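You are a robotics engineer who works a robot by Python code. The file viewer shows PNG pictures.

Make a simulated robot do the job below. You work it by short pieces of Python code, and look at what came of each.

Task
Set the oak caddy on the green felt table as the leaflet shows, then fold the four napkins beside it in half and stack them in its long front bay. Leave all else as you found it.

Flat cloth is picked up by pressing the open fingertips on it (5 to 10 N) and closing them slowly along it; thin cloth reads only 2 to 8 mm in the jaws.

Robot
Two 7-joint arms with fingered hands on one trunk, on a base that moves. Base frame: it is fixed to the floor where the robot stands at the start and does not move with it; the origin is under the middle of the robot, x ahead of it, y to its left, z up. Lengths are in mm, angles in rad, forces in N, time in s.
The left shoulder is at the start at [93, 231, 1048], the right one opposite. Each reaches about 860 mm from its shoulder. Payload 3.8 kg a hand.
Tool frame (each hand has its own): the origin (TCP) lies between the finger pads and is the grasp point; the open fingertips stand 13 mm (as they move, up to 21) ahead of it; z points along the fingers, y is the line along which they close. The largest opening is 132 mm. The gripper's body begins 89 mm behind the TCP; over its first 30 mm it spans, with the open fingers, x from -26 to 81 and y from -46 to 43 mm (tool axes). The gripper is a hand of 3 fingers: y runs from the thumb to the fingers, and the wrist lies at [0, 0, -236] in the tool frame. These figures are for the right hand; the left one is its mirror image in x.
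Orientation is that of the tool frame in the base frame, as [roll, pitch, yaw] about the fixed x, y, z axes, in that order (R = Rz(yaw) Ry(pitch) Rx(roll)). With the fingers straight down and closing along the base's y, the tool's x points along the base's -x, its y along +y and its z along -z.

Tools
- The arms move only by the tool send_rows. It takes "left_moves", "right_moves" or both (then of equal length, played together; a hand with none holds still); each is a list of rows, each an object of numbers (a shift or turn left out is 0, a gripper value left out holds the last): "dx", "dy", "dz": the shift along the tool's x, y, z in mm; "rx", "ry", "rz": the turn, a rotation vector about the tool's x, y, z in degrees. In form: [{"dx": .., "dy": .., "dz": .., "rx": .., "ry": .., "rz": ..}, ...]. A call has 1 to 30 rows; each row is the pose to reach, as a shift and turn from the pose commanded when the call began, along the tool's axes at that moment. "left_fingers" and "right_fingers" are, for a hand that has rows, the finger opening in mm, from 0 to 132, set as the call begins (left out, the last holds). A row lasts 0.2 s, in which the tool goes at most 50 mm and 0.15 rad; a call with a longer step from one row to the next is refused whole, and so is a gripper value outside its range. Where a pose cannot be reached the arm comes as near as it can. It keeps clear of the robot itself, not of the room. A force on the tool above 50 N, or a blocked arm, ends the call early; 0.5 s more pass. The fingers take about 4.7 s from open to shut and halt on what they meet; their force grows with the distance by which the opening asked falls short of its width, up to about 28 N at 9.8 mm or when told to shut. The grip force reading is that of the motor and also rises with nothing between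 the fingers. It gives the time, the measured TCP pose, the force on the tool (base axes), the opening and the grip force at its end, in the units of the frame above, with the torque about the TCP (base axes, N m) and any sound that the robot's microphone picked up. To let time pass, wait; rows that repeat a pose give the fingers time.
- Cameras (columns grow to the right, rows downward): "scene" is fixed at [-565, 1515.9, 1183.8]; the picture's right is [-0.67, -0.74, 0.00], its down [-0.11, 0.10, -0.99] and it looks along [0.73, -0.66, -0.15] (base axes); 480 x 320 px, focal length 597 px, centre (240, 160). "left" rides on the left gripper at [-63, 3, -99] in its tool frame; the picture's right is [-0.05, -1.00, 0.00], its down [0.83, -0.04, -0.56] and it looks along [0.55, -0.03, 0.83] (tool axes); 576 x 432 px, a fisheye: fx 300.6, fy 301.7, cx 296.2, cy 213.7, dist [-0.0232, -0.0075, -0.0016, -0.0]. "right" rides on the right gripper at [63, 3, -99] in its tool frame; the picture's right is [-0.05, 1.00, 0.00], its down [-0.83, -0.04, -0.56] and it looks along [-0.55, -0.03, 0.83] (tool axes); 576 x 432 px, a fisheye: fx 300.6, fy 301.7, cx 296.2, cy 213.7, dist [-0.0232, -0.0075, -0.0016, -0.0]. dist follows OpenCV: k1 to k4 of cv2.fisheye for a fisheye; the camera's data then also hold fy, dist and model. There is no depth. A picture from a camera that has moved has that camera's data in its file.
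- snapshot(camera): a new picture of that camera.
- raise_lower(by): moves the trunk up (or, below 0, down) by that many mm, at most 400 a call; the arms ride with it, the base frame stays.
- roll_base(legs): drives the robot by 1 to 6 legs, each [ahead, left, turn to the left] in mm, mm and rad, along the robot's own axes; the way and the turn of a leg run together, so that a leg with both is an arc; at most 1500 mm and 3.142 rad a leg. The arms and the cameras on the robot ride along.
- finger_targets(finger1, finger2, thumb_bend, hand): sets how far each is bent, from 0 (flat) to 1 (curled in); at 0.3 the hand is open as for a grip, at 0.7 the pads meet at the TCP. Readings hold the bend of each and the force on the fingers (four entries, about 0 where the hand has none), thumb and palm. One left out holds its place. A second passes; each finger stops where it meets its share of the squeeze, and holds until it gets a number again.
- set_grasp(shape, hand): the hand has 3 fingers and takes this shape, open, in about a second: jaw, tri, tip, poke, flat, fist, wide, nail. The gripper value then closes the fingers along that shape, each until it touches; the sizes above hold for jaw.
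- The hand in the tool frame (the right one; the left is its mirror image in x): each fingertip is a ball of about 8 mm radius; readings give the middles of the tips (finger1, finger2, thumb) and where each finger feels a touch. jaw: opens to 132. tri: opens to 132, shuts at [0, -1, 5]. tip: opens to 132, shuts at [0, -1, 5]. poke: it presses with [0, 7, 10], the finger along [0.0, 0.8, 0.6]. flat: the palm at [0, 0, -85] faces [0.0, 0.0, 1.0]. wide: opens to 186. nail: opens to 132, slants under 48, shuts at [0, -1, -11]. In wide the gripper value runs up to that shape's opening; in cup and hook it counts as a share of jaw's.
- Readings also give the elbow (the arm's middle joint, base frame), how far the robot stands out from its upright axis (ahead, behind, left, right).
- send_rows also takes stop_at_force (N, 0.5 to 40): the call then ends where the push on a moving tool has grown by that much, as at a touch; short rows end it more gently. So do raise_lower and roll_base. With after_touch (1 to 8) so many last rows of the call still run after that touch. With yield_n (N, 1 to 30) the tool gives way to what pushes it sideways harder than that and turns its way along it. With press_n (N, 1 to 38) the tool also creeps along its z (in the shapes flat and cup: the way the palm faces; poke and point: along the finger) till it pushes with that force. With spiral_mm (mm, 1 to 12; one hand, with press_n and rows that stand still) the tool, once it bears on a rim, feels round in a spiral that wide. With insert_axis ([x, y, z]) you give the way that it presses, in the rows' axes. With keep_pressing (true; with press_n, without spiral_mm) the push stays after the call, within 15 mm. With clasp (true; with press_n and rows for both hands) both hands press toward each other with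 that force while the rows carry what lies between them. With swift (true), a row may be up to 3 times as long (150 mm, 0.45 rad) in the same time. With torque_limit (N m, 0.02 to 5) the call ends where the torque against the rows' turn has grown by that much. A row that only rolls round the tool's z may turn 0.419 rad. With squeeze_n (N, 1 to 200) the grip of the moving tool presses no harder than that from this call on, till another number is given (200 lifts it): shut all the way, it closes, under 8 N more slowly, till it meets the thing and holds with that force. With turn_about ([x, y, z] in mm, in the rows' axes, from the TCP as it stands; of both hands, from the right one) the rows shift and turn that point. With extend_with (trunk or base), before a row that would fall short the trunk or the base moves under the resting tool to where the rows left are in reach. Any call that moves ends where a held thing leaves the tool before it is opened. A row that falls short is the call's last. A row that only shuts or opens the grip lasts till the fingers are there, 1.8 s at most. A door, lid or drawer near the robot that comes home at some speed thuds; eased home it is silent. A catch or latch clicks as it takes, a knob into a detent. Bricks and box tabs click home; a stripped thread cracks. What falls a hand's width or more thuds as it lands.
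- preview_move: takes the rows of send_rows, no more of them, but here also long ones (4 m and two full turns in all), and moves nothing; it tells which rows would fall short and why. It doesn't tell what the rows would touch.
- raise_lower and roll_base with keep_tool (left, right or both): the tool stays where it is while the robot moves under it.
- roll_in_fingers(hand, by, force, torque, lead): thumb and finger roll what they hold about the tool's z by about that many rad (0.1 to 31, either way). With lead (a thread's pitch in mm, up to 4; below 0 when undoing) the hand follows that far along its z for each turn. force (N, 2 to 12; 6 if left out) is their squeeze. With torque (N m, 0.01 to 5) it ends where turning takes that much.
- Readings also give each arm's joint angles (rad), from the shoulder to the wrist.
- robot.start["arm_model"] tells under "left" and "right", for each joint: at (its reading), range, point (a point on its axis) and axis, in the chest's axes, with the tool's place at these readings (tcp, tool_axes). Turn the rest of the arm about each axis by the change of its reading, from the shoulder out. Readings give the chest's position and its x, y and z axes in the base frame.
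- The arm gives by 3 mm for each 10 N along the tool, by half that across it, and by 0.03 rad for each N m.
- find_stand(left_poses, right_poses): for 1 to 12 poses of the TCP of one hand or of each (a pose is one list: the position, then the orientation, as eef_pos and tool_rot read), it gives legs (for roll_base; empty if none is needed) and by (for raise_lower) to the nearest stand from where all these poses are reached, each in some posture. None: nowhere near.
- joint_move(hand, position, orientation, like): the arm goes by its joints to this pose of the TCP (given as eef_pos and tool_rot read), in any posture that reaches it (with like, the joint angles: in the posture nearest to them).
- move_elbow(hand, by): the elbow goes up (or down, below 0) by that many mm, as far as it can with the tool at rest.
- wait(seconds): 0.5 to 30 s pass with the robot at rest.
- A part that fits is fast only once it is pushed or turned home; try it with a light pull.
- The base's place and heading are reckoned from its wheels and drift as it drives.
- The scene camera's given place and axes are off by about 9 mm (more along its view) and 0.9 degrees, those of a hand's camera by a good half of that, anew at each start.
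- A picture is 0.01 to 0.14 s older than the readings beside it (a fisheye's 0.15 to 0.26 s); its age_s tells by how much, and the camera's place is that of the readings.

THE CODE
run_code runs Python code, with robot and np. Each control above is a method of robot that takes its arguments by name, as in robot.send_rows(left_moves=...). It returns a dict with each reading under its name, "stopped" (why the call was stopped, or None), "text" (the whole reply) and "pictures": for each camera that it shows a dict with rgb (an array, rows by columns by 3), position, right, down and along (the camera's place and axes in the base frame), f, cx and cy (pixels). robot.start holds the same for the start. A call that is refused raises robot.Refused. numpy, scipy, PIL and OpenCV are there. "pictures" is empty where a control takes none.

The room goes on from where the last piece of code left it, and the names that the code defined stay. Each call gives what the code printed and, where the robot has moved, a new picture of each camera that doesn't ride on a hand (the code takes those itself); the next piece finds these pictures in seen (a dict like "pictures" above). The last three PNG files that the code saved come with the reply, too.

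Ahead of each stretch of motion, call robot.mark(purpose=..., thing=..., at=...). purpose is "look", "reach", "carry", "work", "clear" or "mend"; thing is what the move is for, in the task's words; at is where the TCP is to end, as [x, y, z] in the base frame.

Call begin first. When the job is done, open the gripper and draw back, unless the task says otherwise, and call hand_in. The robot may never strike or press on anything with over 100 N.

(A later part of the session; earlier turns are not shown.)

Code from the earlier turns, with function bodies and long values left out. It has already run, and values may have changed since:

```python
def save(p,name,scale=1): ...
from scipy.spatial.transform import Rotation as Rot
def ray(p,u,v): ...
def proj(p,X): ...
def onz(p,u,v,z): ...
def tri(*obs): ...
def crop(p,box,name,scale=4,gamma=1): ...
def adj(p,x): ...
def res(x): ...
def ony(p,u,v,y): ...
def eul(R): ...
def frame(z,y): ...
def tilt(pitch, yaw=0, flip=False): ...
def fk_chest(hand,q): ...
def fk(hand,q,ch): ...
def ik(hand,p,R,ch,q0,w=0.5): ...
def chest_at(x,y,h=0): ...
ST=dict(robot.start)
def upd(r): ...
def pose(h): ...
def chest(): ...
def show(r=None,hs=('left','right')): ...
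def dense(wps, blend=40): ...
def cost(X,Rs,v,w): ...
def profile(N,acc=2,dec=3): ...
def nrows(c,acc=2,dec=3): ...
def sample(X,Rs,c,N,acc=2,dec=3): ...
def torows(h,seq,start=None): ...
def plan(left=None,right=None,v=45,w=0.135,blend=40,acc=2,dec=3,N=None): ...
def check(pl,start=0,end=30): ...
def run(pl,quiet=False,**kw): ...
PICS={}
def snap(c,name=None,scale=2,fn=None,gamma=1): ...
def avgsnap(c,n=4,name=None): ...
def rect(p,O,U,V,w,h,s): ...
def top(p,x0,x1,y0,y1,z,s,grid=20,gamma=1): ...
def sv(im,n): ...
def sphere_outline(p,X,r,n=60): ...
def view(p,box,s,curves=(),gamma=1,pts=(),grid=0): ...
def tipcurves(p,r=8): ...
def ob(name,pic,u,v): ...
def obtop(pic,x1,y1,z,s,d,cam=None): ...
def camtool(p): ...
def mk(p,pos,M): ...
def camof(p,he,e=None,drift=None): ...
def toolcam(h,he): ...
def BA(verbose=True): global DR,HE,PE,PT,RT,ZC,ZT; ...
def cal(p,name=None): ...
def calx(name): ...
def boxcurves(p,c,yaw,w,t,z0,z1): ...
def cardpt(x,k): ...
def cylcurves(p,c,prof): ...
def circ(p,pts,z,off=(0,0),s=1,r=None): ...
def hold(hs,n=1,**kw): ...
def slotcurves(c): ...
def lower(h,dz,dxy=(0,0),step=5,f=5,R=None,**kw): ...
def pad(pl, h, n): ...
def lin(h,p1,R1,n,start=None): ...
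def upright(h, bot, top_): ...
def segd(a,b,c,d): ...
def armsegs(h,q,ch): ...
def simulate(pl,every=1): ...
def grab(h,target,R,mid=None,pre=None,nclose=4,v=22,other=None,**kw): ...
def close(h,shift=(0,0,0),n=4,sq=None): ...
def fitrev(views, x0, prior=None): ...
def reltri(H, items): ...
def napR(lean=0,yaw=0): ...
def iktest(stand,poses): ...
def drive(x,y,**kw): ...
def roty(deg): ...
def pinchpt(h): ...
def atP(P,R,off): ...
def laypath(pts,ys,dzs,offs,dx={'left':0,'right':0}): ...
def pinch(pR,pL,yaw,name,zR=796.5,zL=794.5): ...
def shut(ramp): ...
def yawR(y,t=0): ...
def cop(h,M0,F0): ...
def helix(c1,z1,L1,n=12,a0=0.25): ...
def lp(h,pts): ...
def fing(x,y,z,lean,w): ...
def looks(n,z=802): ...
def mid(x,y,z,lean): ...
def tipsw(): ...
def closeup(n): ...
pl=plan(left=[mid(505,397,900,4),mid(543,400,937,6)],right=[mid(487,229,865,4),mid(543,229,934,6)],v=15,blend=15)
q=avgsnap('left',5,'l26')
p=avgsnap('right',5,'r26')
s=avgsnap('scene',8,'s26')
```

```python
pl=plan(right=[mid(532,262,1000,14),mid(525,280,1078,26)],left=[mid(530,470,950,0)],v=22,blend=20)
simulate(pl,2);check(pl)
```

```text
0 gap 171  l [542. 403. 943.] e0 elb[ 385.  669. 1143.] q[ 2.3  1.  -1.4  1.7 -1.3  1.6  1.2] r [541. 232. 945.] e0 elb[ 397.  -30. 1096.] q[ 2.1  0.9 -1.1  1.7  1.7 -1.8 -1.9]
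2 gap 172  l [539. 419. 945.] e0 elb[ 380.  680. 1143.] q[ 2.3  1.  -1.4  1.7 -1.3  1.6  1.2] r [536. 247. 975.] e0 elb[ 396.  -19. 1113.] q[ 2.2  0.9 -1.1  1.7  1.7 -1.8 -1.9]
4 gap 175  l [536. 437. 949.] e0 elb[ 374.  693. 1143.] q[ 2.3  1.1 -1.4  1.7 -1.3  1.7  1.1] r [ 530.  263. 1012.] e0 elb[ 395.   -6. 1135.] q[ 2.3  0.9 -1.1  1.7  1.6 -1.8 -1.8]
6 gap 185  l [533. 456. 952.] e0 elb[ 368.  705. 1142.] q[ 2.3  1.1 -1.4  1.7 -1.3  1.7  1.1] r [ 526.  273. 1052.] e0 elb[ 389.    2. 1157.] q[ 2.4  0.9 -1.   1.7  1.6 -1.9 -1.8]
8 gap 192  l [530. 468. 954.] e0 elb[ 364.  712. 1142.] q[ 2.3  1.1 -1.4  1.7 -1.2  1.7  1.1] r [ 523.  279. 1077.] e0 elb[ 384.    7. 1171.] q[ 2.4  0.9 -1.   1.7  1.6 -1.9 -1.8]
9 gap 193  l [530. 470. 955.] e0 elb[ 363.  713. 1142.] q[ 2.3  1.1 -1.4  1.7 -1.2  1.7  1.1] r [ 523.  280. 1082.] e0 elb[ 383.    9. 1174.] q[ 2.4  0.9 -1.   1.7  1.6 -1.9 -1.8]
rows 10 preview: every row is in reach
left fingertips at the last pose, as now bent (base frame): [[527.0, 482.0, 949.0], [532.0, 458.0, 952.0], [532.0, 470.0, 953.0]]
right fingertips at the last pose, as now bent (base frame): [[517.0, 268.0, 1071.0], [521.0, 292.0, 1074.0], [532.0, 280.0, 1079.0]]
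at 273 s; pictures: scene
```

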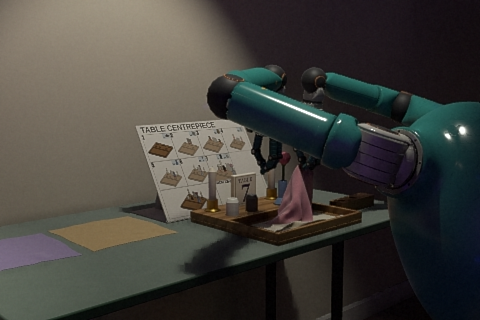

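```python
robot.mark(purpose='mend',thing='pink napkin: lift it clear of the bay',at=[523,280,1082])
run(pl,left_fingers=58)
tipsw()
q=avgsnap('left',5,'l27');p=avgsnap('right',5,'r27');s=avgsnap('scene',8,'s27')
sv(np.hstack([view(q,(100,40,500,432),2.1,gamma=0.55),view(p,(90,40,490,432),2.1,gamma=0.55)]),'a.png');sv(view(s,(190,90,390,250),6,gamma=0.6),'b.png')
```

```text
t 275.7 stopped: None
  left [529.2 470.3 954.5] [3.138, -0.005, -1.571] F [-0.6, 0.1, 0.2] M [0.0, -0.1, 0.0] w 58.7 gf 0.1 q [ 2.31  1.14 -1.35  1.66 -1.24  1.71  1.06]
  right [ 522.5  280.  1082.2] [-2.679, 0.0, -1.576] F [-0.1, 0.1, -0.2] M [-0.01, -0.02, -0.01] w 0.0 gf 22.0 q [ 2.52  0.91 -1.17  1.72  1.64 -1.79 -1.76]
  | left joints allow a turn about the tool's z of: [4.014, -1.92]
  | right joints allow a turn about the tool's z of: [4.712, -1.222]
  | robot x, y, heading: [5.9, 319.9, -0.003]
  | chest position: [54.4, 320.6, 1027.0]
left [[491.6, 482.1, 949.1], [493.0, 458.3, 949.1], [567.7, 470.1, 950.8]] [0.0, 0.0, 0.0, 0.0, 0.0, 0.1]
right [[516.9, 268.0, 1071.5], [520.9, 292.2, 1074.2], [531.4, 280.1, 1079.6]] [0.1, 0.0, 0.0, 0.1, 0.0, 0.0]
at 277 s; pictures: scene, a.png, b.png
```

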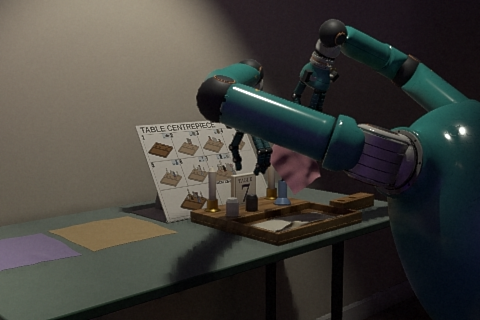

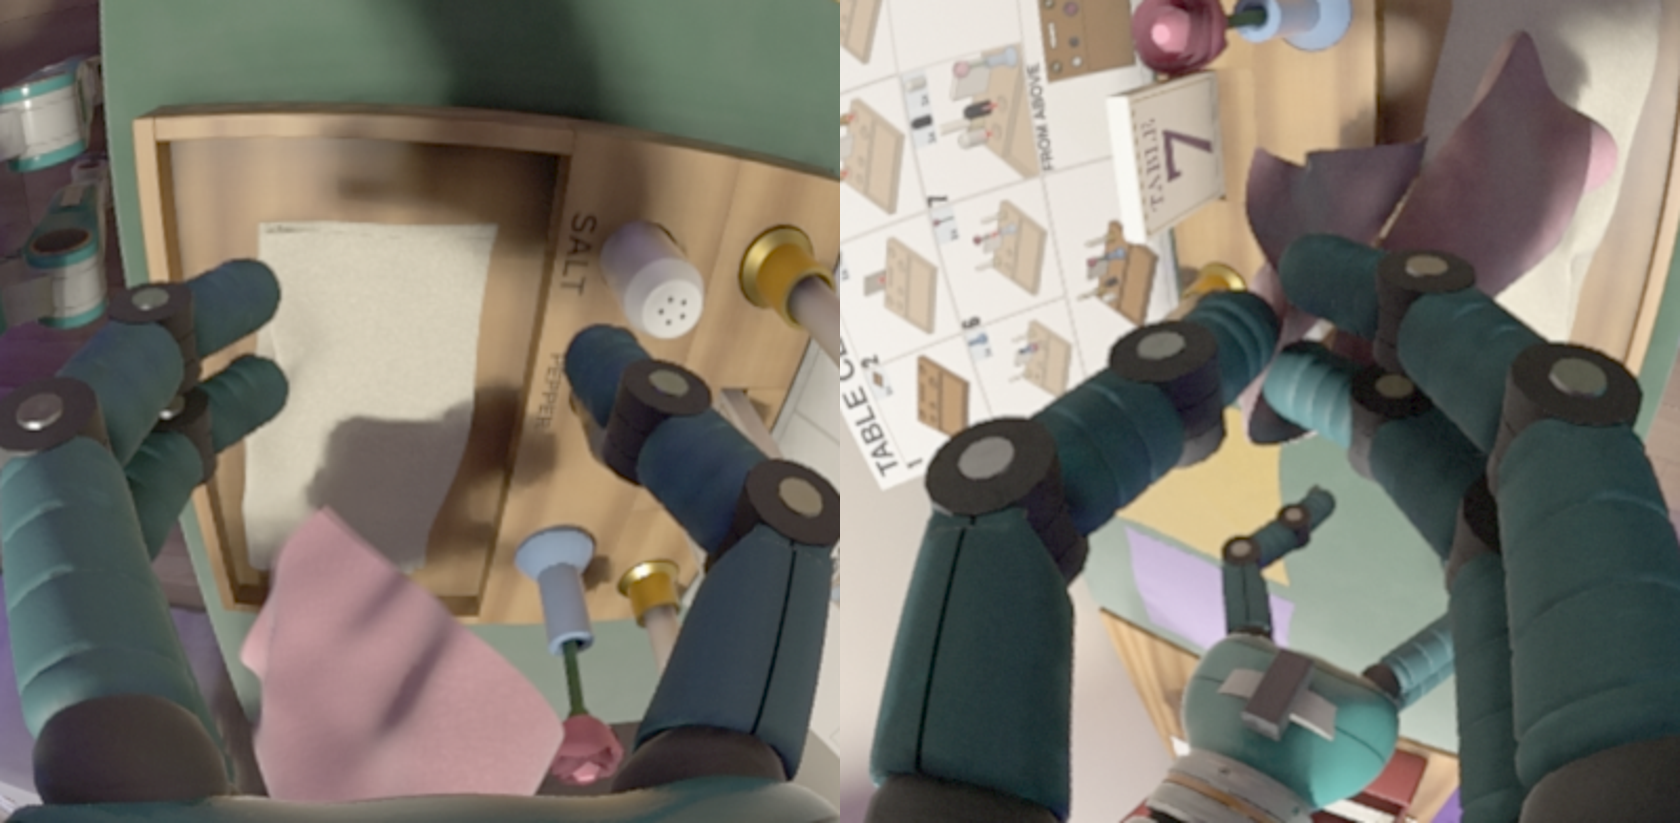

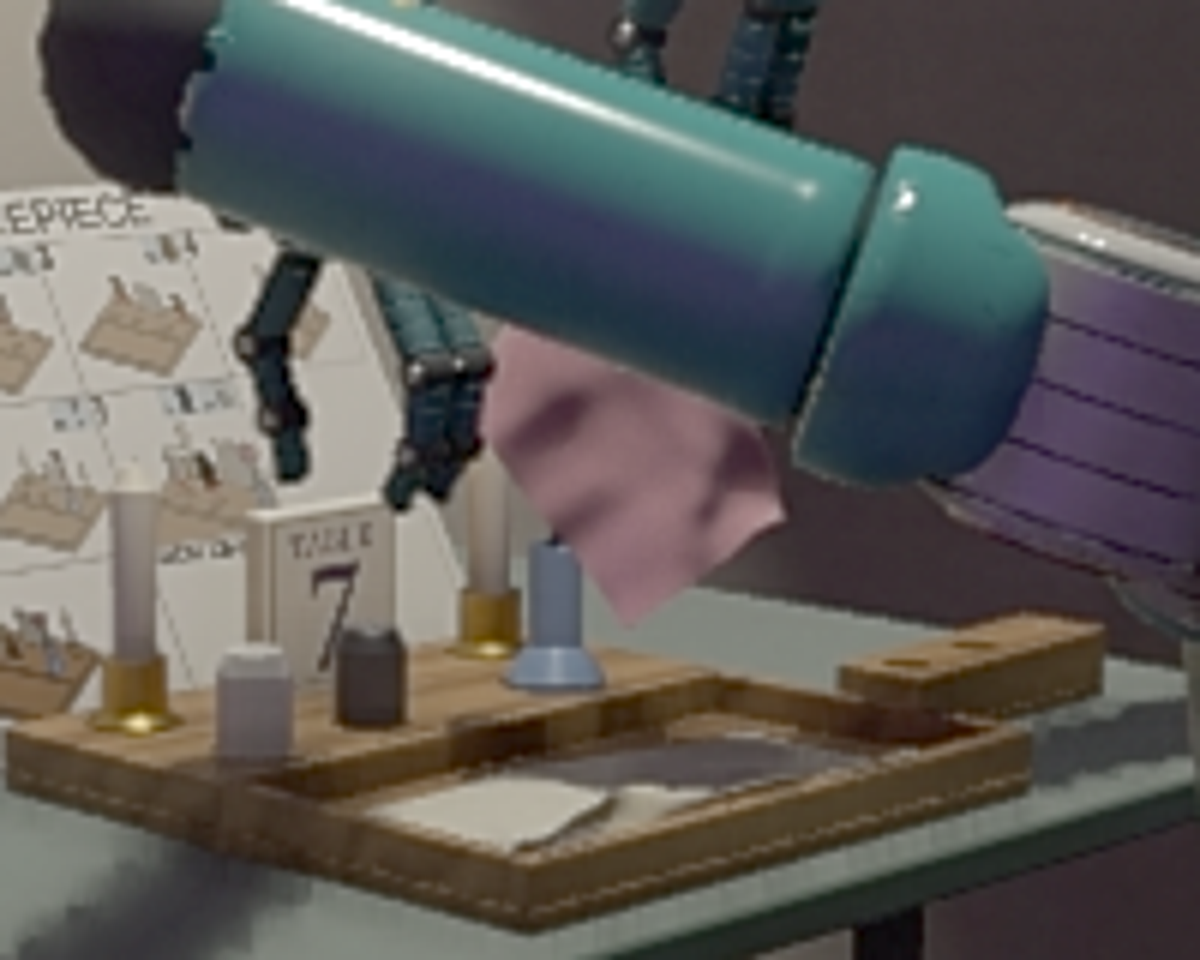

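```python
p=cal(PICS['r27']);q=cal(PICS['l27']);s=camof(PICS['s27'],HE['scene'],None,DR)
P0=np.array([525,280,1075.])
for nm,ob in(('C1',[(q,254.8,281.9),(s,295.5,194.2)]),('F1',[(q,367.6,390),(s,270.5,161.7)]),('M',[(q,215.7,354.3),(s,320.8,176.7)]),('M3',[(q,215.7,354.3),(p,460,116.2)]),('tip?',[(q,254.8,281.9),(p,415.2,55.7)])):
    X,e=tri(*ob);print(nm,X.round(),e,'dist',np.linalg.norm(X-P0).round(),'in right',proj(p,X).round())
for uv in((415.2,55.7),(368.6,106.7),(287.6,111.4)):
    o,d=ray(p,*uv);print(uv,[(o+d*t).round().tolist() for t in(180,220,260,300)],[np.linalg.norm(o+d*t-P0).round() for t in(180,220,260,300)])
sv(view(PICS['r27'],(260,30,490,270),4.5,gamma=0.5),'a.png');sv(view(PICS['l27'],(190,260,400,432),5,gamma=0.7),'b.png')
```

```text
C1 [496. 341. 876.] [0.3, 0.3] dist 210.0 in right [414. 161.]
F1 [591. 332. 964.] [12.0, 12.0] dist 140.0 in right [292. 171.]
M [459. 281. 921.] [0.0, 0.0] dist 167.0 in right [458. 124.]
M3 [458. 275. 918.] [0.3, 0.3] dist 171.0 in right [460. 116.]
tip? [497. 241. 786.] [14.8, 14.8] dist 293.0 in right [427.  60.]
(415.2, 55.7) [[493.0, 227.0, 989.0], [496.0, 229.0, 950.0], [500.0, 231.0, 910.0], [504.0, 233.0, 870.0]] [np.float64(106.0), np.float64(138.0), np.float64(174.0), np.float64(211.0)]
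(368.6, 106.7) [[518.0, 260.0, 998.0], [527.0, 269.0, 961.0], [536.0, 279.0, 923.0], [546.0, 288.0, 885.0]] [np.float64(79.0), np.float64(115.0), np.float64(152.0), np.float64(191.0)]
(287.6, 111.4) [[562.0, 263.0, 1017.0], [581.0, 273.0, 983.0], [600.0, 283.0, 949.0], [619.0, 293.0, 916.0]] [np.float64(71.0), np.float64(108.0), np.float64(146.0), np.float64(185.0)]
at 277 s; pictures: a.png, b.png
```

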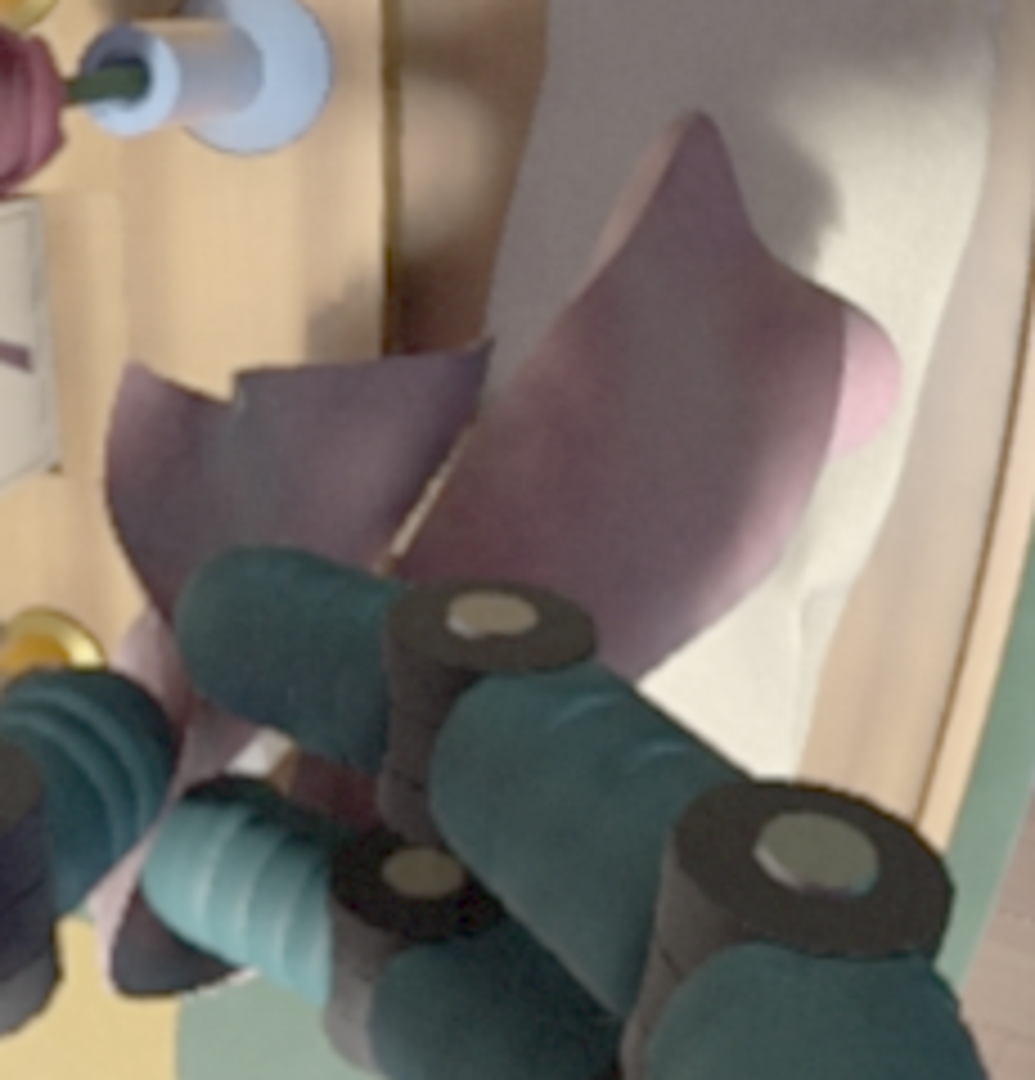

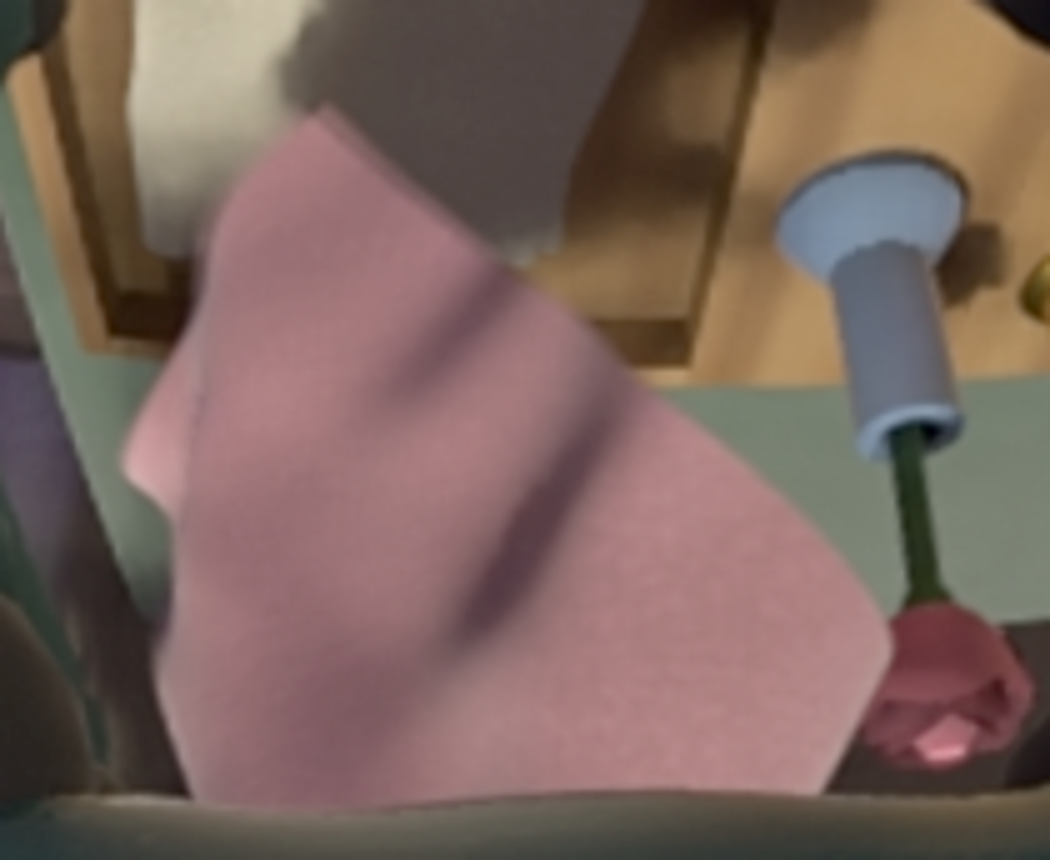

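```python
def pairR(theta,psi): return Rot.from_euler('z',np.radians(psi)).as_matrix()@Rot.from_euler('x',np.radians(-theta)).as_matrix()@napR(0)
ch=chest();bx,by,_=ST['robot x, y, heading']
def trackik(h,seq,q0):
    q=np.array(q0);out=[]
    for p_,R_ in seq:
        q,e=ik(h,p_,R_,ch,q);out.append((q.copy(),e))
    return out
for X in(600,650):
  for th,ps in((70,90),(60,90),(70,70),(70,110),(80,90),(60,70)):
    R=pairR(th,ps);u=-R[:,0];pr_=np.array([X,by,1090.]);pl_=pr_+180*u
    pl=plan(right=[(pr_,R)],left=[(pl_-R[:,2]*70+[0,40,0],R),(pl_,R)],N=24)
    a=trackik('right',pl['right'],ST['right_joint angles']);b=trackik('left',pl['left'],ST['left_joint angles'])
    gap=min(segd(*s1,*s2) for s1 in armsegs('left',b[-1][0],ch) for s2 in armsegs('right',a[-1][0],ch))
    print(X,th,ps,'R e%.0f'%max(e for _,e in a),a[-1][0].round(1),fk('right',a[-1][0],ch)[2][3].round(),'L e%.0f'%max(e for _,e in b),b[-1][0].round(1),fk('left',b[-1][0],ch)[2][3].round(),'gap %.0f'%gap)
```

```text
600 70 90 R e0 [ 2.6  0.9 -1.6  2.   0.9 -1.5 -2.9] [ 364.   25. 1217.] L e56 [ 1.8  0.7 -1.   2.2 -2.8  2.   3. ] [412. 619. 959.] gap 133
600 60 90 R e3 [ 2.9  0.8 -1.9  1.9  1.2 -1.3 -3. ] [ 317.   40. 1277.] L e68 [ 1.7  0.6 -0.9  2.3 -2.8  2.   3. ] [405. 621. 936.] gap 173
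600 70 70 R e0 [ 2.7  0.6 -1.7  1.7  1.  -1.8 -2.8] [ 363.  104. 1228.] L e51 [ 1.7  1.  -1.   2.4 -2.8  1.5  3. ] [380. 712. 974.] gap 164
600 70 110 R e0 [ 2.9  1.1 -1.9  2.1  0.8 -1.  -3. ] [ 311.  -31. 1256.] L e138 [ 1.9  0.5 -1.   1.9 -2.8  2.   3. ] [421. 570. 974.] gap 108
600 80 90 R e0 [ 2.7  0.8 -1.7  2.1  0.7 -1.6 -2.8] [ 362.   35. 1223.] L e87 [ 1.8  0.7 -1.1  2.2 -2.8  1.9  3. ] [414. 630. 985.] gap 89
600 60 70 R e0 [ 2.7  0.6 -1.6  1.7  1.2 -1.8 -2.9] [ 367.   94. 1223.] L e46 [ 1.4  0.6 -0.5  2.5 -2.8  1.9  2.4] [359. 632. 844.] gap 180
650 70 90 R e0 [ 2.7  0.8 -1.7  1.8  0.9 -1.3 -3. ] [ 357.   35. 1230.] L e40 [ 1.8  0.7 -1.   2.1 -2.8  1.8  3. ] [414. 620. 970.] gap 138
650 60 90 R e14 [ 2.9  0.8 -2.   1.8  1.2 -1.1 -3. ] [ 322.   57. 1276.] L e39 [ 1.8  0.6 -0.9  2.1 -2.8  2.   3. ] [412. 604. 950.] gap 164
650 70 70 R e0 [ 2.7  0.6 -1.7  1.6  1.  -1.7 -2.9] [ 371.  109. 1216.] L e13 [ 1.7  1.  -1.1  2.3 -2.8  1.3  3. ] [380. 716. 988.] gap 169
650 70 110 R e0 [ 2.9  1.  -2.1  1.9  0.8 -0.8 -3. ] [ 315.  -11. 1263.] L e108 [ 1.9  0.5 -1.1  1.7 -2.8  2.   3. ] [423. 546. 987.] gap 110
650 80 90 R e0 [ 2.6  0.8 -1.7  1.9  0.6 -1.4 -2.8] [ 370.   35. 1210.] L e81 [ 1.9  0.7 -1.1  2.  -2.8  1.7  3. ] [414. 634. 995.] gap 95
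650 60 70 R e0 [ 2.8  0.6 -1.8  1.5  1.3 -1.5 -3. ] [ 351.  113. 1244.] L e10 [ 1.4  0.5 -0.4  2.3 -2.8  1.8  2.3] [356. 629. 839.] gap 180
at 277 s; pictures: none, as the robot has not moved
```

```python
AM=robot.start['arm_model'];RG={h:np.array(AM[h]['range']) for h in('left','right')}
def marg(h,q): return min((q-RG[h][:,0]).min(),(RG[h][:,1]-q).min())
res=[]
for X in(600,660):
 for dy in(-80,0):
  for Z in(1060,1130):
   for th in(60,72):
    for ps in(30,50,65):
        R=pairR(th,ps);u=-R[:,0];pr_=np.array([X,by+dy,Z*1.0]);pl_=pr_+180*u
        pl=plan(right=[(pr_,R)],left=[(pl_,R)],v=400,w=0.35,acc=1,dec=1,N=7)
        a=trackik('right',pl['right'],ST['right_joint angles']);b=trackik('left',pl['left'],ST['left_joint angles'])
        gap=min(segd(*s1,*s2) for s1 in armsegs('left',b[-1][0],ch) for s2 in armsegs('right',a[-1][0],ch))
        res.append((max(a[-1][1],b[-1][1]),X,dy,Z,th,ps,round(marg('right',a[-1][0]),2),round(marg('left',b[-1][0]),2),round(gap),a[-1][0].round(1).tolist(),b[-1][0].round(1).tolist(),fk('left',b[-1][0],ch)[2][3].round().tolist()))
for r in sorted([r for r in res if r[0]<2],key=lambda r:-min(r[6],r[7]))[:18]: print(r[1:])
```

```text
(660, 0, 1060, 72, 50, np.float64(0.17), np.float64(0.16), 180, [2.6, 0.3, -1.8, 1.2, 1.1, -1.8, -2.8], [1.4, 1.1, -0.9, 2.1, -2.7, 0.7, 2.5], [325.0, 772.0, 934.0])
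(660, -80, 1060, 60, 50, np.float64(0.15), np.float64(0.38), 180, [2.6, 0.6, -1.7, 1.4, 1.1, -1.8, -2.9], [1.8, 1.0, -1.1, 2.1, -2.5, 0.9, 2.6], [378.0, 723.0, 1008.0])
(660, -80, 1130, 72, 50, np.float64(0.11), np.float64(0.22), 180, [2.7, 0.6, -1.8, 1.4, 1.0, -1.9, -2.9], [1.7, 1.0, -1.0, 2.1, -2.6, 0.9, 2.6], [383.0, 709.0, 983.0])
(660, 0, 1060, 60, 50, np.float64(0.1), np.float64(0.32), 180, [2.6, 0.4, -1.7, 1.1, 1.2, -1.8, -2.9], [1.7, 1.3, -1.1, 2.2, -2.4, 0.8, 2.5], [327.0, 788.0, 1026.0])
(600, 0, 1130, 72, 50, np.float64(0.08), np.float64(0.15), 180, [2.8, 0.4, -1.8, 1.3, 1.2, -1.9, -2.8], [1.6, 1.3, -0.9, 2.4, -2.6, 0.9, 2.7], [323.0, 792.0, 1006.0])
(600, -80, 1130, 60, 50, np.float64(0.07), np.float64(0.2), 180, [2.8, 0.7, -1.6, 1.5, 1.3, -1.9, -2.9], [2.0, 1.1, -1.1, 2.3, -2.3, 1.1, 2.8], [373.0, 728.0, 1072.0])
(600, -80, 1130, 72, 50, np.float64(0.07), np.float64(0.15), 180, [2.8, 0.6, -1.8, 1.6, 1.2, -1.9, -2.7], [1.7, 1.0, -1.0, 2.3, -2.7, 1.1, 2.8], [380.0, 716.0, 988.0])
(600, 0, 1060, 60, 50, np.float64(0.07), np.float64(0.1), 180, [2.7, 0.4, -1.6, 1.4, 1.2, -1.9, -2.7], [1.7, 1.4, -1.1, 2.4, -2.5, 0.9, 2.7], [312.0, 802.0, 1032.0])
(600, 0, 1130, 60, 50, np.float64(0.07), np.float64(0.12), 180, [2.8, 0.4, -1.7, 1.2, 1.3, -1.9, -2.9], [1.9, 1.4, -1.1, 2.4, -2.2, 0.9, 2.6], [306.0, 800.0, 1084.0])
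(660, -80, 1060, 60, 30, np.float64(0.07), np.float64(0.64), 180, [2.6, 0.4, -1.8, 0.9, 1.3, -1.9, -2.8], [1.8, 1.2, -1.2, 1.9, -1.7, 0.5, 1.8], [359.0, 752.0, 1033.0])
(660, -80, 1130, 72, 30, np.float64(0.07), np.float64(0.68), 180, [2.7, 0.3, -2.0, 0.8, 1.3, -1.9, -2.9], [1.8, 1.1, -1.1, 1.8, -1.8, 0.4, 1.8], [368.0, 740.0, 1018.0])
(600, -80, 1060, 60, 50, np.float64(0.06), np.float64(0.19), 180, [2.6, 0.7, -1.6, 1.6, 1.2, -1.9, -2.7], [1.8, 1.1, -1.1, 2.3, -2.5, 1.1, 2.8], [375.0, 728.0, 1009.0])
(660, -80, 1060, 72, 30, np.float64(0.06), np.float64(0.71), 180, [2.6, 0.3, -2.0, 1.0, 1.2, -1.9, -2.8], [1.6, 1.0, -1.1, 1.8, -2.0, 0.3, 1.8], [363.0, 737.0, 965.0])
(660, 0, 1060, 60, 65, np.float64(0.06), np.float64(0.08), 180, [2.6, 0.5, -1.6, 1.4, 1.1, -1.7, -2.9], [1.8, 1.1, -1.2, 2.3, -2.6, 1.2, 2.9], [366.0, 742.0, 1024.0])
(660, 0, 1130, 72, 65, np.float64(0.06), np.float64(0.09), 180, [2.7, 0.5, -1.7, 1.4, 1.0, -1.7, -2.9], [1.8, 1.1, -1.1, 2.2, -2.8, 1.2, 2.9], [371.0, 734.0, 1006.0])
(600, -80, 1060, 60, 30, np.float64(0.05), np.float64(0.4), 180, [2.8, 0.4, -1.9, 1.3, 1.5, -2.0, -2.6], [1.8, 1.2, -1.2, 2.1, -2.0, 0.6, 2.0], [342.0, 773.0, 1028.0])
(600, -80, 1060, 60, 65, np.float64(0.19), np.float64(0.05), 180, [2.6, 0.8, -1.6, 1.9, 1.1, -1.8, -2.8], [1.8, 0.8, -1.1, 2.3, -2.7, 1.6, 3.0], [407.0, 650.0, 974.0])
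(600, -80, 1060, 72, 30, np.float64(0.05), np.float64(0.47), 180, [2.8, 0.3, -2.1, 1.3, 1.5, -2.0, -2.5], [1.5, 1.1, -0.9, 2.0, -2.3, 0.5, 2.1], [341.0, 756.0, 939.0])
at 277 s; pictures: none, as the robot has not moved
```

```python
robot.mark(purpose='mend',thing='pink napkin: carry it over the free felt',at=[446,720,1082])
drive(-70,760)
bx,by,_=ST['robot x, y, heading'];ch=chest()
R=pairR(62,50);u=-R[:,0];pr_=np.array([bx+654,by-80,1062.]);pl_=pr_+180*u
pre=pl_-R[:,2]*85
print(pr_,pl_.round(),pre.round())
pl=plan(right=[(pr_,R)],left=[(pre,R)],v=30,w=0.11)
simulate(pl,3);check(pl)
```

```text
t 281.8 stopped: None
  left [455.  903.8 954.4] [3.138, -0.005, -1.573] F [-0.6, 0.1, 0.0] M [-0.02, -0.11, 0.0] w 58.7 gf 0.0 q [ 2.31  1.14 -1.36  1.66 -1.24  1.71  1.06]
  right [ 446.9  713.7 1081.8] [-2.681, -0.002, -1.578] F [-0.1, 0.1, -0.2] M [-0.02, -0.02, -0.01] w 0.0 gf 21.7 q [ 2.52  0.91 -1.17  1.72  1.64 -1.79 -1.76]
  | robot x, y, heading: [-70.0, 755.0, -0.001]
  | chest position: [-21.1, 755.4, 1027.0]
[ 584.  675. 1062.] [519. 729. 903.] [462. 778. 943.]
0 gap 194  l [455. 900. 954.] e0 elb[ 287. 1151. 1139.] q[ 2.3  1.1 -1.3  1.7 -1.2  1.7  1.1] r [ 451.  713. 1081.] e0 elb[ 295.  440. 1197.] q[ 2.5  0.9 -1.2  1.7  1.6 -1.8 -1.8]
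3 gap 195  l [457. 874. 952.] e0 elb[ 271. 1179. 1130.] q[ 2.2  1.2 -1.3  1.8 -1.3  1.4  1.3] r [ 480.  704. 1077.] e0 elb[ 299.  469. 1202.] q[ 2.6  0.8 -1.3  1.6  1.5 -1.9 -2.1]
6 gap 191  l [458. 843. 949.] e0 elb[ 253. 1205. 1119.] q[ 2.2  1.3 -1.3  2.  -1.4  1.1  1.6] r [ 513.  695. 1072.] e0 elb[ 302.  498. 1204.] q[ 2.6  0.7 -1.4  1.5  1.4 -1.9 -2.3]
9 gap 185  l [460. 813. 946.] e0 elb[ 244. 1219. 1103.] q[ 2.1  1.4 -1.2  2.2 -1.7  0.9  2.1] r [ 546.  686. 1068.] e0 elb[ 304.  519. 1202.] q[ 2.6  0.7 -1.5  1.4  1.3 -1.9 -2.6]
12 gap 181  l [461. 785. 944.] e0 elb[ 258. 1214. 1066.] q[ 1.9  1.3 -1.2  2.3 -2.3  0.9  2.6] r [ 576.  677. 1063.] e0 elb[ 306.  533. 1198.] q[ 2.6  0.6 -1.7  1.4  1.1 -1.9 -2.8]
14 gap 180  l [462. 778. 943.] e0 elb[ 265. 1209. 1051.] q[ 1.9  1.3 -1.1  2.4 -2.4  0.9  2.7] r [ 584.  675. 1062.] e0 elb[ 307.  535. 1197.] q[ 2.6  0.6 -1.7  1.4  1.1 -1.8 -2.8]
rows 15 preview: every row is in reach
left fingertips at the last pose, as now bent (base frame): [[438.0, 749.0, 930.0], [446.0, 744.0, 951.0], [489.0, 805.0, 941.0]]
right fingertips at the last pose, as now bent (base frame): [[587.0, 659.0, 1069.0], [581.0, 671.0, 1048.0], [593.0, 677.0, 1059.0]]
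at 283 s; pictures: scene
```

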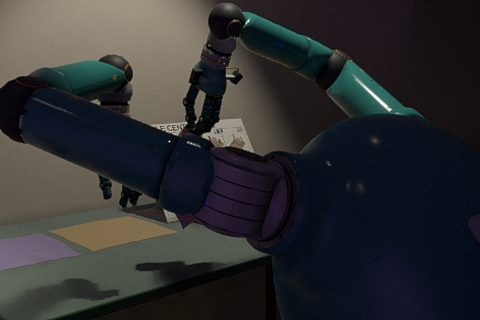

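```python
robot.mark(purpose='mend',thing='pink napkin: hang its fold toward the left hand',at=[584,675,1062])
run(pl)
q=avgsnap('left',5,'l28');p=avgsnap('right',5,'r28');s=avgsnap('scene',8,'s28')
sv(np.hstack([view(q,(0,0,576,432),1.6,gamma=0.6),view(p,(0,0,576,432),1.6,gamma=0.6)]),'a.png');sv(view(s,(60,70,280,260),5,gamma=0.6),'b.png')
```

```text
t 286.8 stopped: None
  left [461.2 777.  943.3] [3.134, -1.086, -0.691] F [0.0, -0.2, 0.6] M [0.08, 0.07, 0.02] w 58.7 gf 0.0 q [ 1.86  1.27 -1.14  2.38 -2.44  0.95  2.75]
  right [ 584.9  674.9 1062.6] [-3.136, -1.08, -0.7] F [-0.4, 0.2, -0.3] M [-0.02, -0.07, 0.0] w 0.0 gf 22.4 q [ 2.62  0.61 -1.73  1.42  1.14 -1.81 -2.83]
  | left joints allow a turn about the tool's z of: [6.283, -1.571]
  | right joints allow a turn about the tool's z of: [5.934, -0.175]
  | robot x, y, heading: [-70.1, 755.2, -0.001]
  | chest position: [-21.2, 755.3, 1027.3]
at 287 s; pictures: scene, a.png, b.png
```

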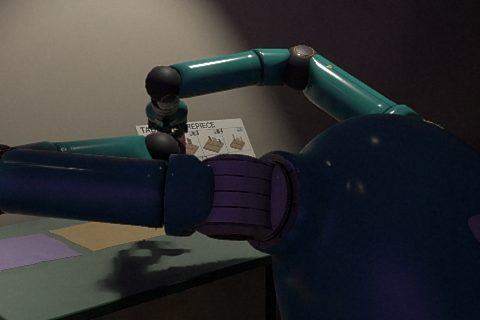

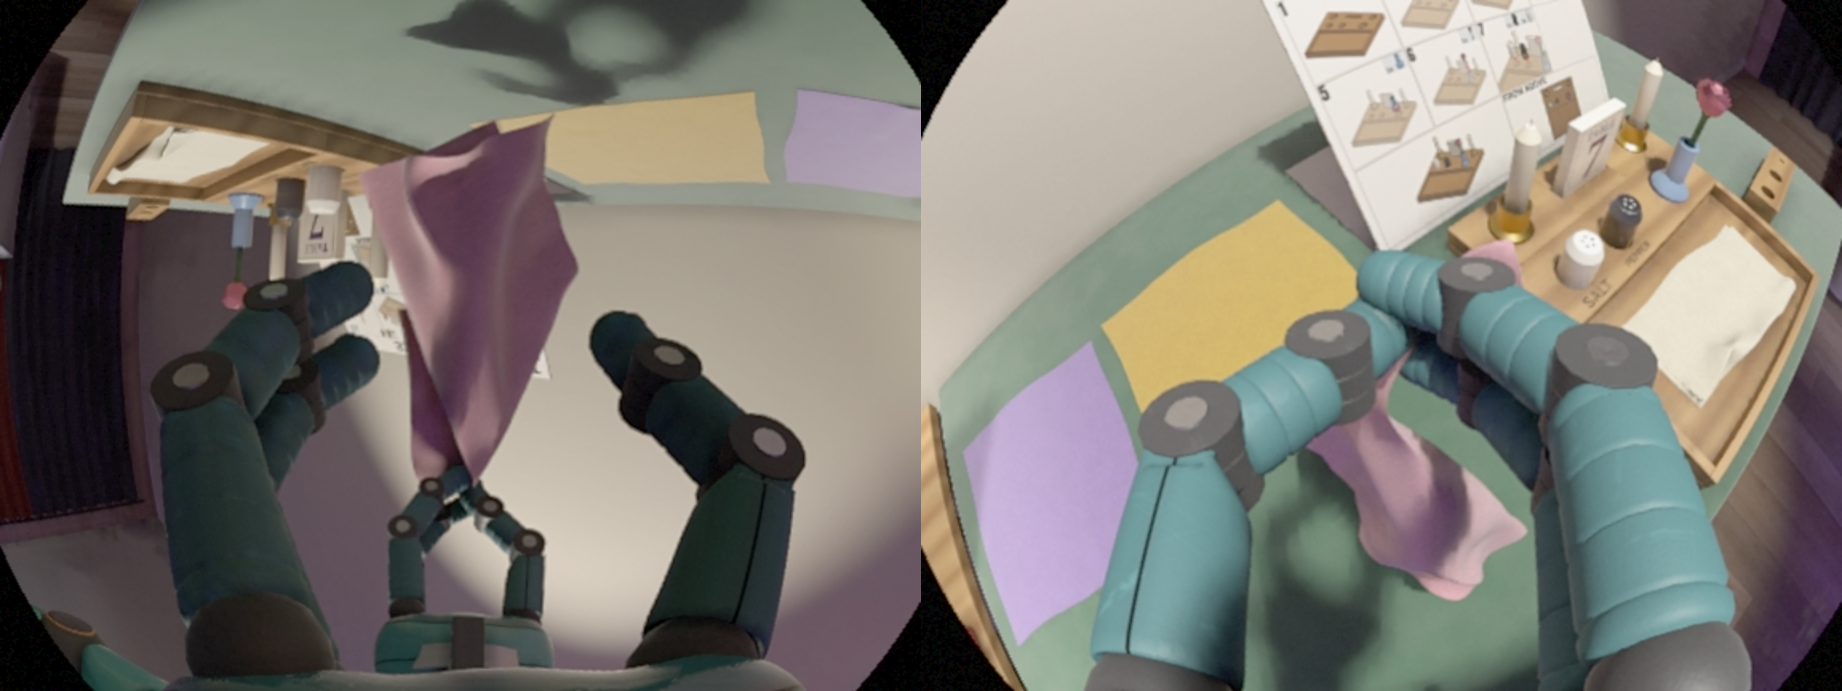

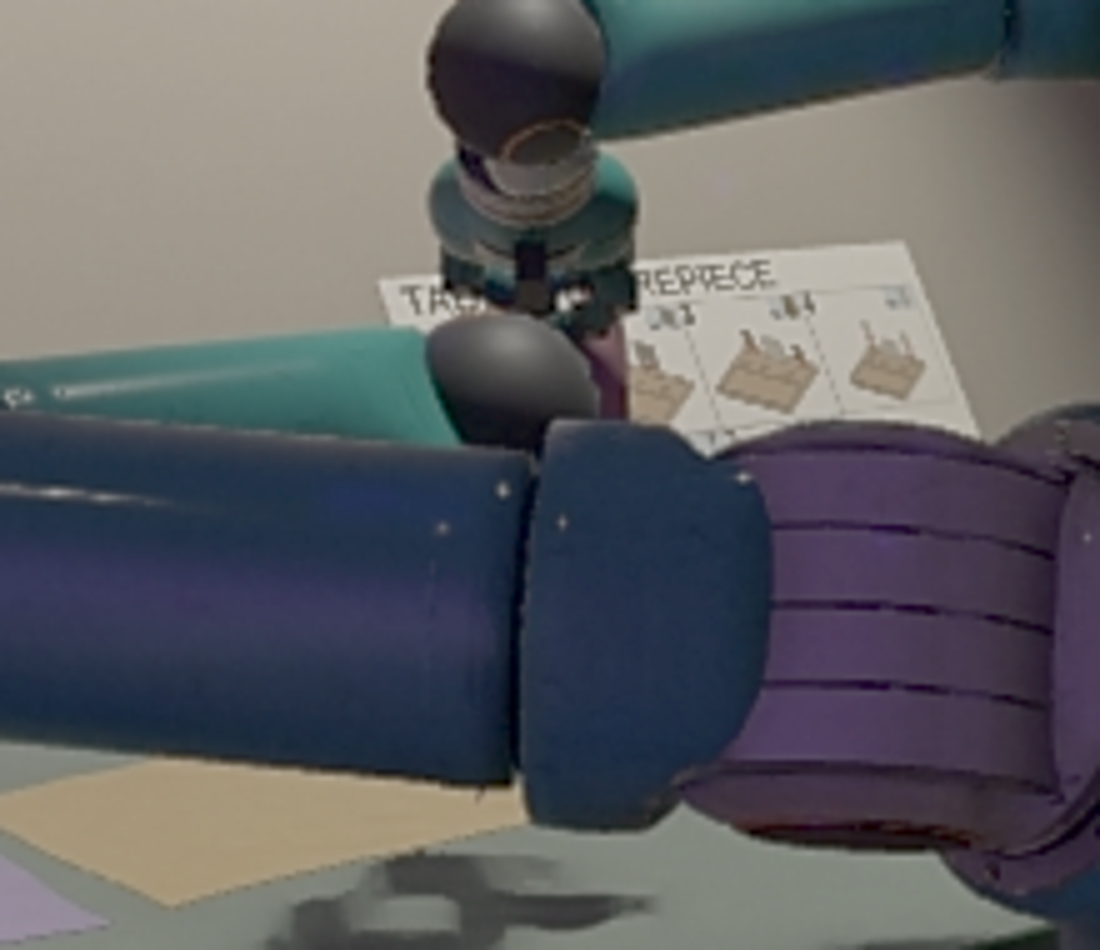

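```python
q=avgsnap('left',10,'l28');p=avgsnap('right',10,'r28')
sv(view(q,(200,50,390,320),4.4,gamma=0.6),'a.png');sv(view(p,(230,210,400,390),6,gamma=0.9),'b.png')
```

```text
at 287 s; pictures: a.png, b.png
```

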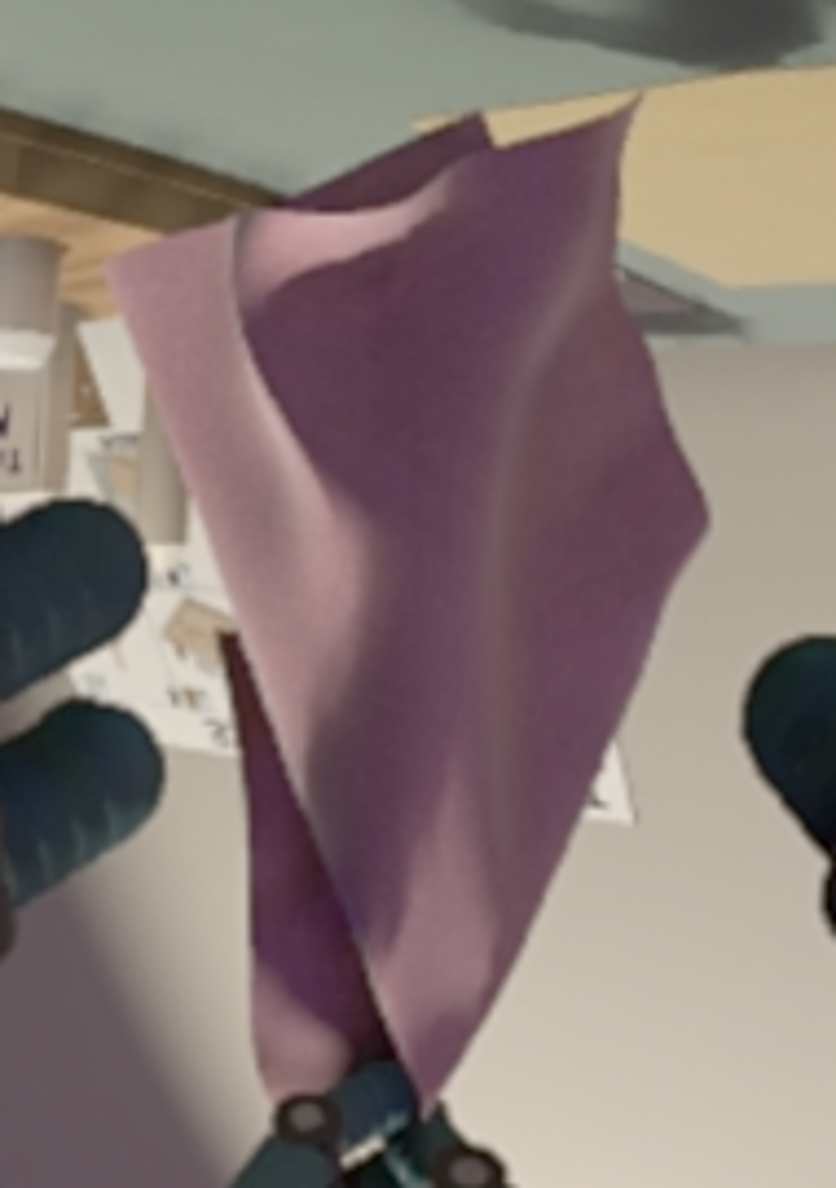

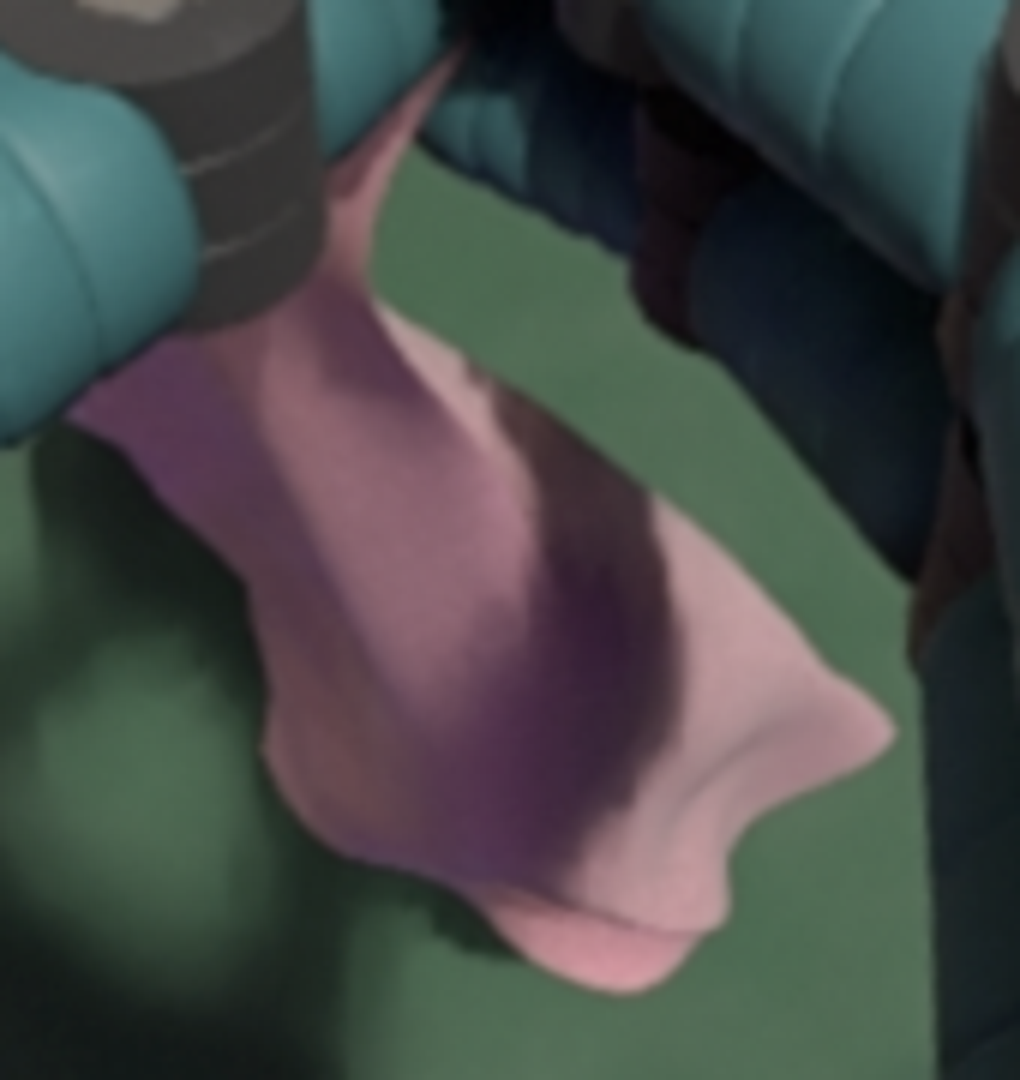

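```python
p=cal(PICS['r28']);q=cal(PICS['l28'])
L_=lambda u,v:(q,200+u/4.4,50+v/4.4);R__=lambda u,v:(p,230+u/6,210+v/6)
P0=pose('right')[0]+pose('right')[1]@np.array([0,0,5.])
pts={}
for nm,a,b in(('T',L_(108,262),R__(897,735)),('S',L_(240,214),R__(725,915)),('bulge',L_(380,213),R__(625,992)),('C1',L_(640,95),R__(263,748)),('F1',L_(710,520),R__(65,415))):
    X,e=tri(a,b);pts[nm]=X;print(nm,X.round(),e,'from pinch %.0f'%np.linalg.norm(X-P0))
# epipolar lines of the left features drawn in the right picture
cur=[]
for k,(u,v) in enumerate(((108,262),(240,214),(640,95),(480,113))):
    o,d=ray(*L_(u,v));X=np.array([o+d*t for t in np.arange(140,340,5)]);cur.append((proj(p,X),k))
    print((u,v),[(t,(o+d*t).round().tolist(),round(np.linalg.norm(o+d*t-P0))) for t in(200,240,280)])
sv(view(PICS['r28'],(200,200,420,400),5,cur,gamma=0.9),'a.png')
```

```text
T [514. 645. 869.] [2.1, 2.1] from pinch 207
S [512. 686. 867.] [2.1, 2.1] from pinch 209
bulge [516. 709. 869.] [6.1, 6.1] from pinch 207
C1 [587. 724. 825.] [0.2, 0.2] from pinch 240
F1 [634. 715. 910.] [3.7, 3.7] from pinch 162
(108, 262) [(200, [477.0, 698.0, 884.0], 210), (240, [500.0, 667.0, 875.0], 205), (280, [524.0, 636.0, 865.0], 208)]
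(240, 214) [(200, [490.0, 712.0, 876.0], 212), (240, [516.0, 684.0, 865.0], 208), (280, [542.0, 656.0, 854.0], 212)]
(640, 95) [(200, [521.0, 762.0, 856.0], 233), (240, [553.0, 743.0, 841.0], 233), (280, [585.0, 725.0, 826.0], 240)]
(480, 113) [(200, [509.0, 741.0, 860.0], 226), (240, [539.0, 719.0, 846.0], 225), (280, [569.0, 696.0, 831.0], 231)]
at 287 s; pictures: a.png
```

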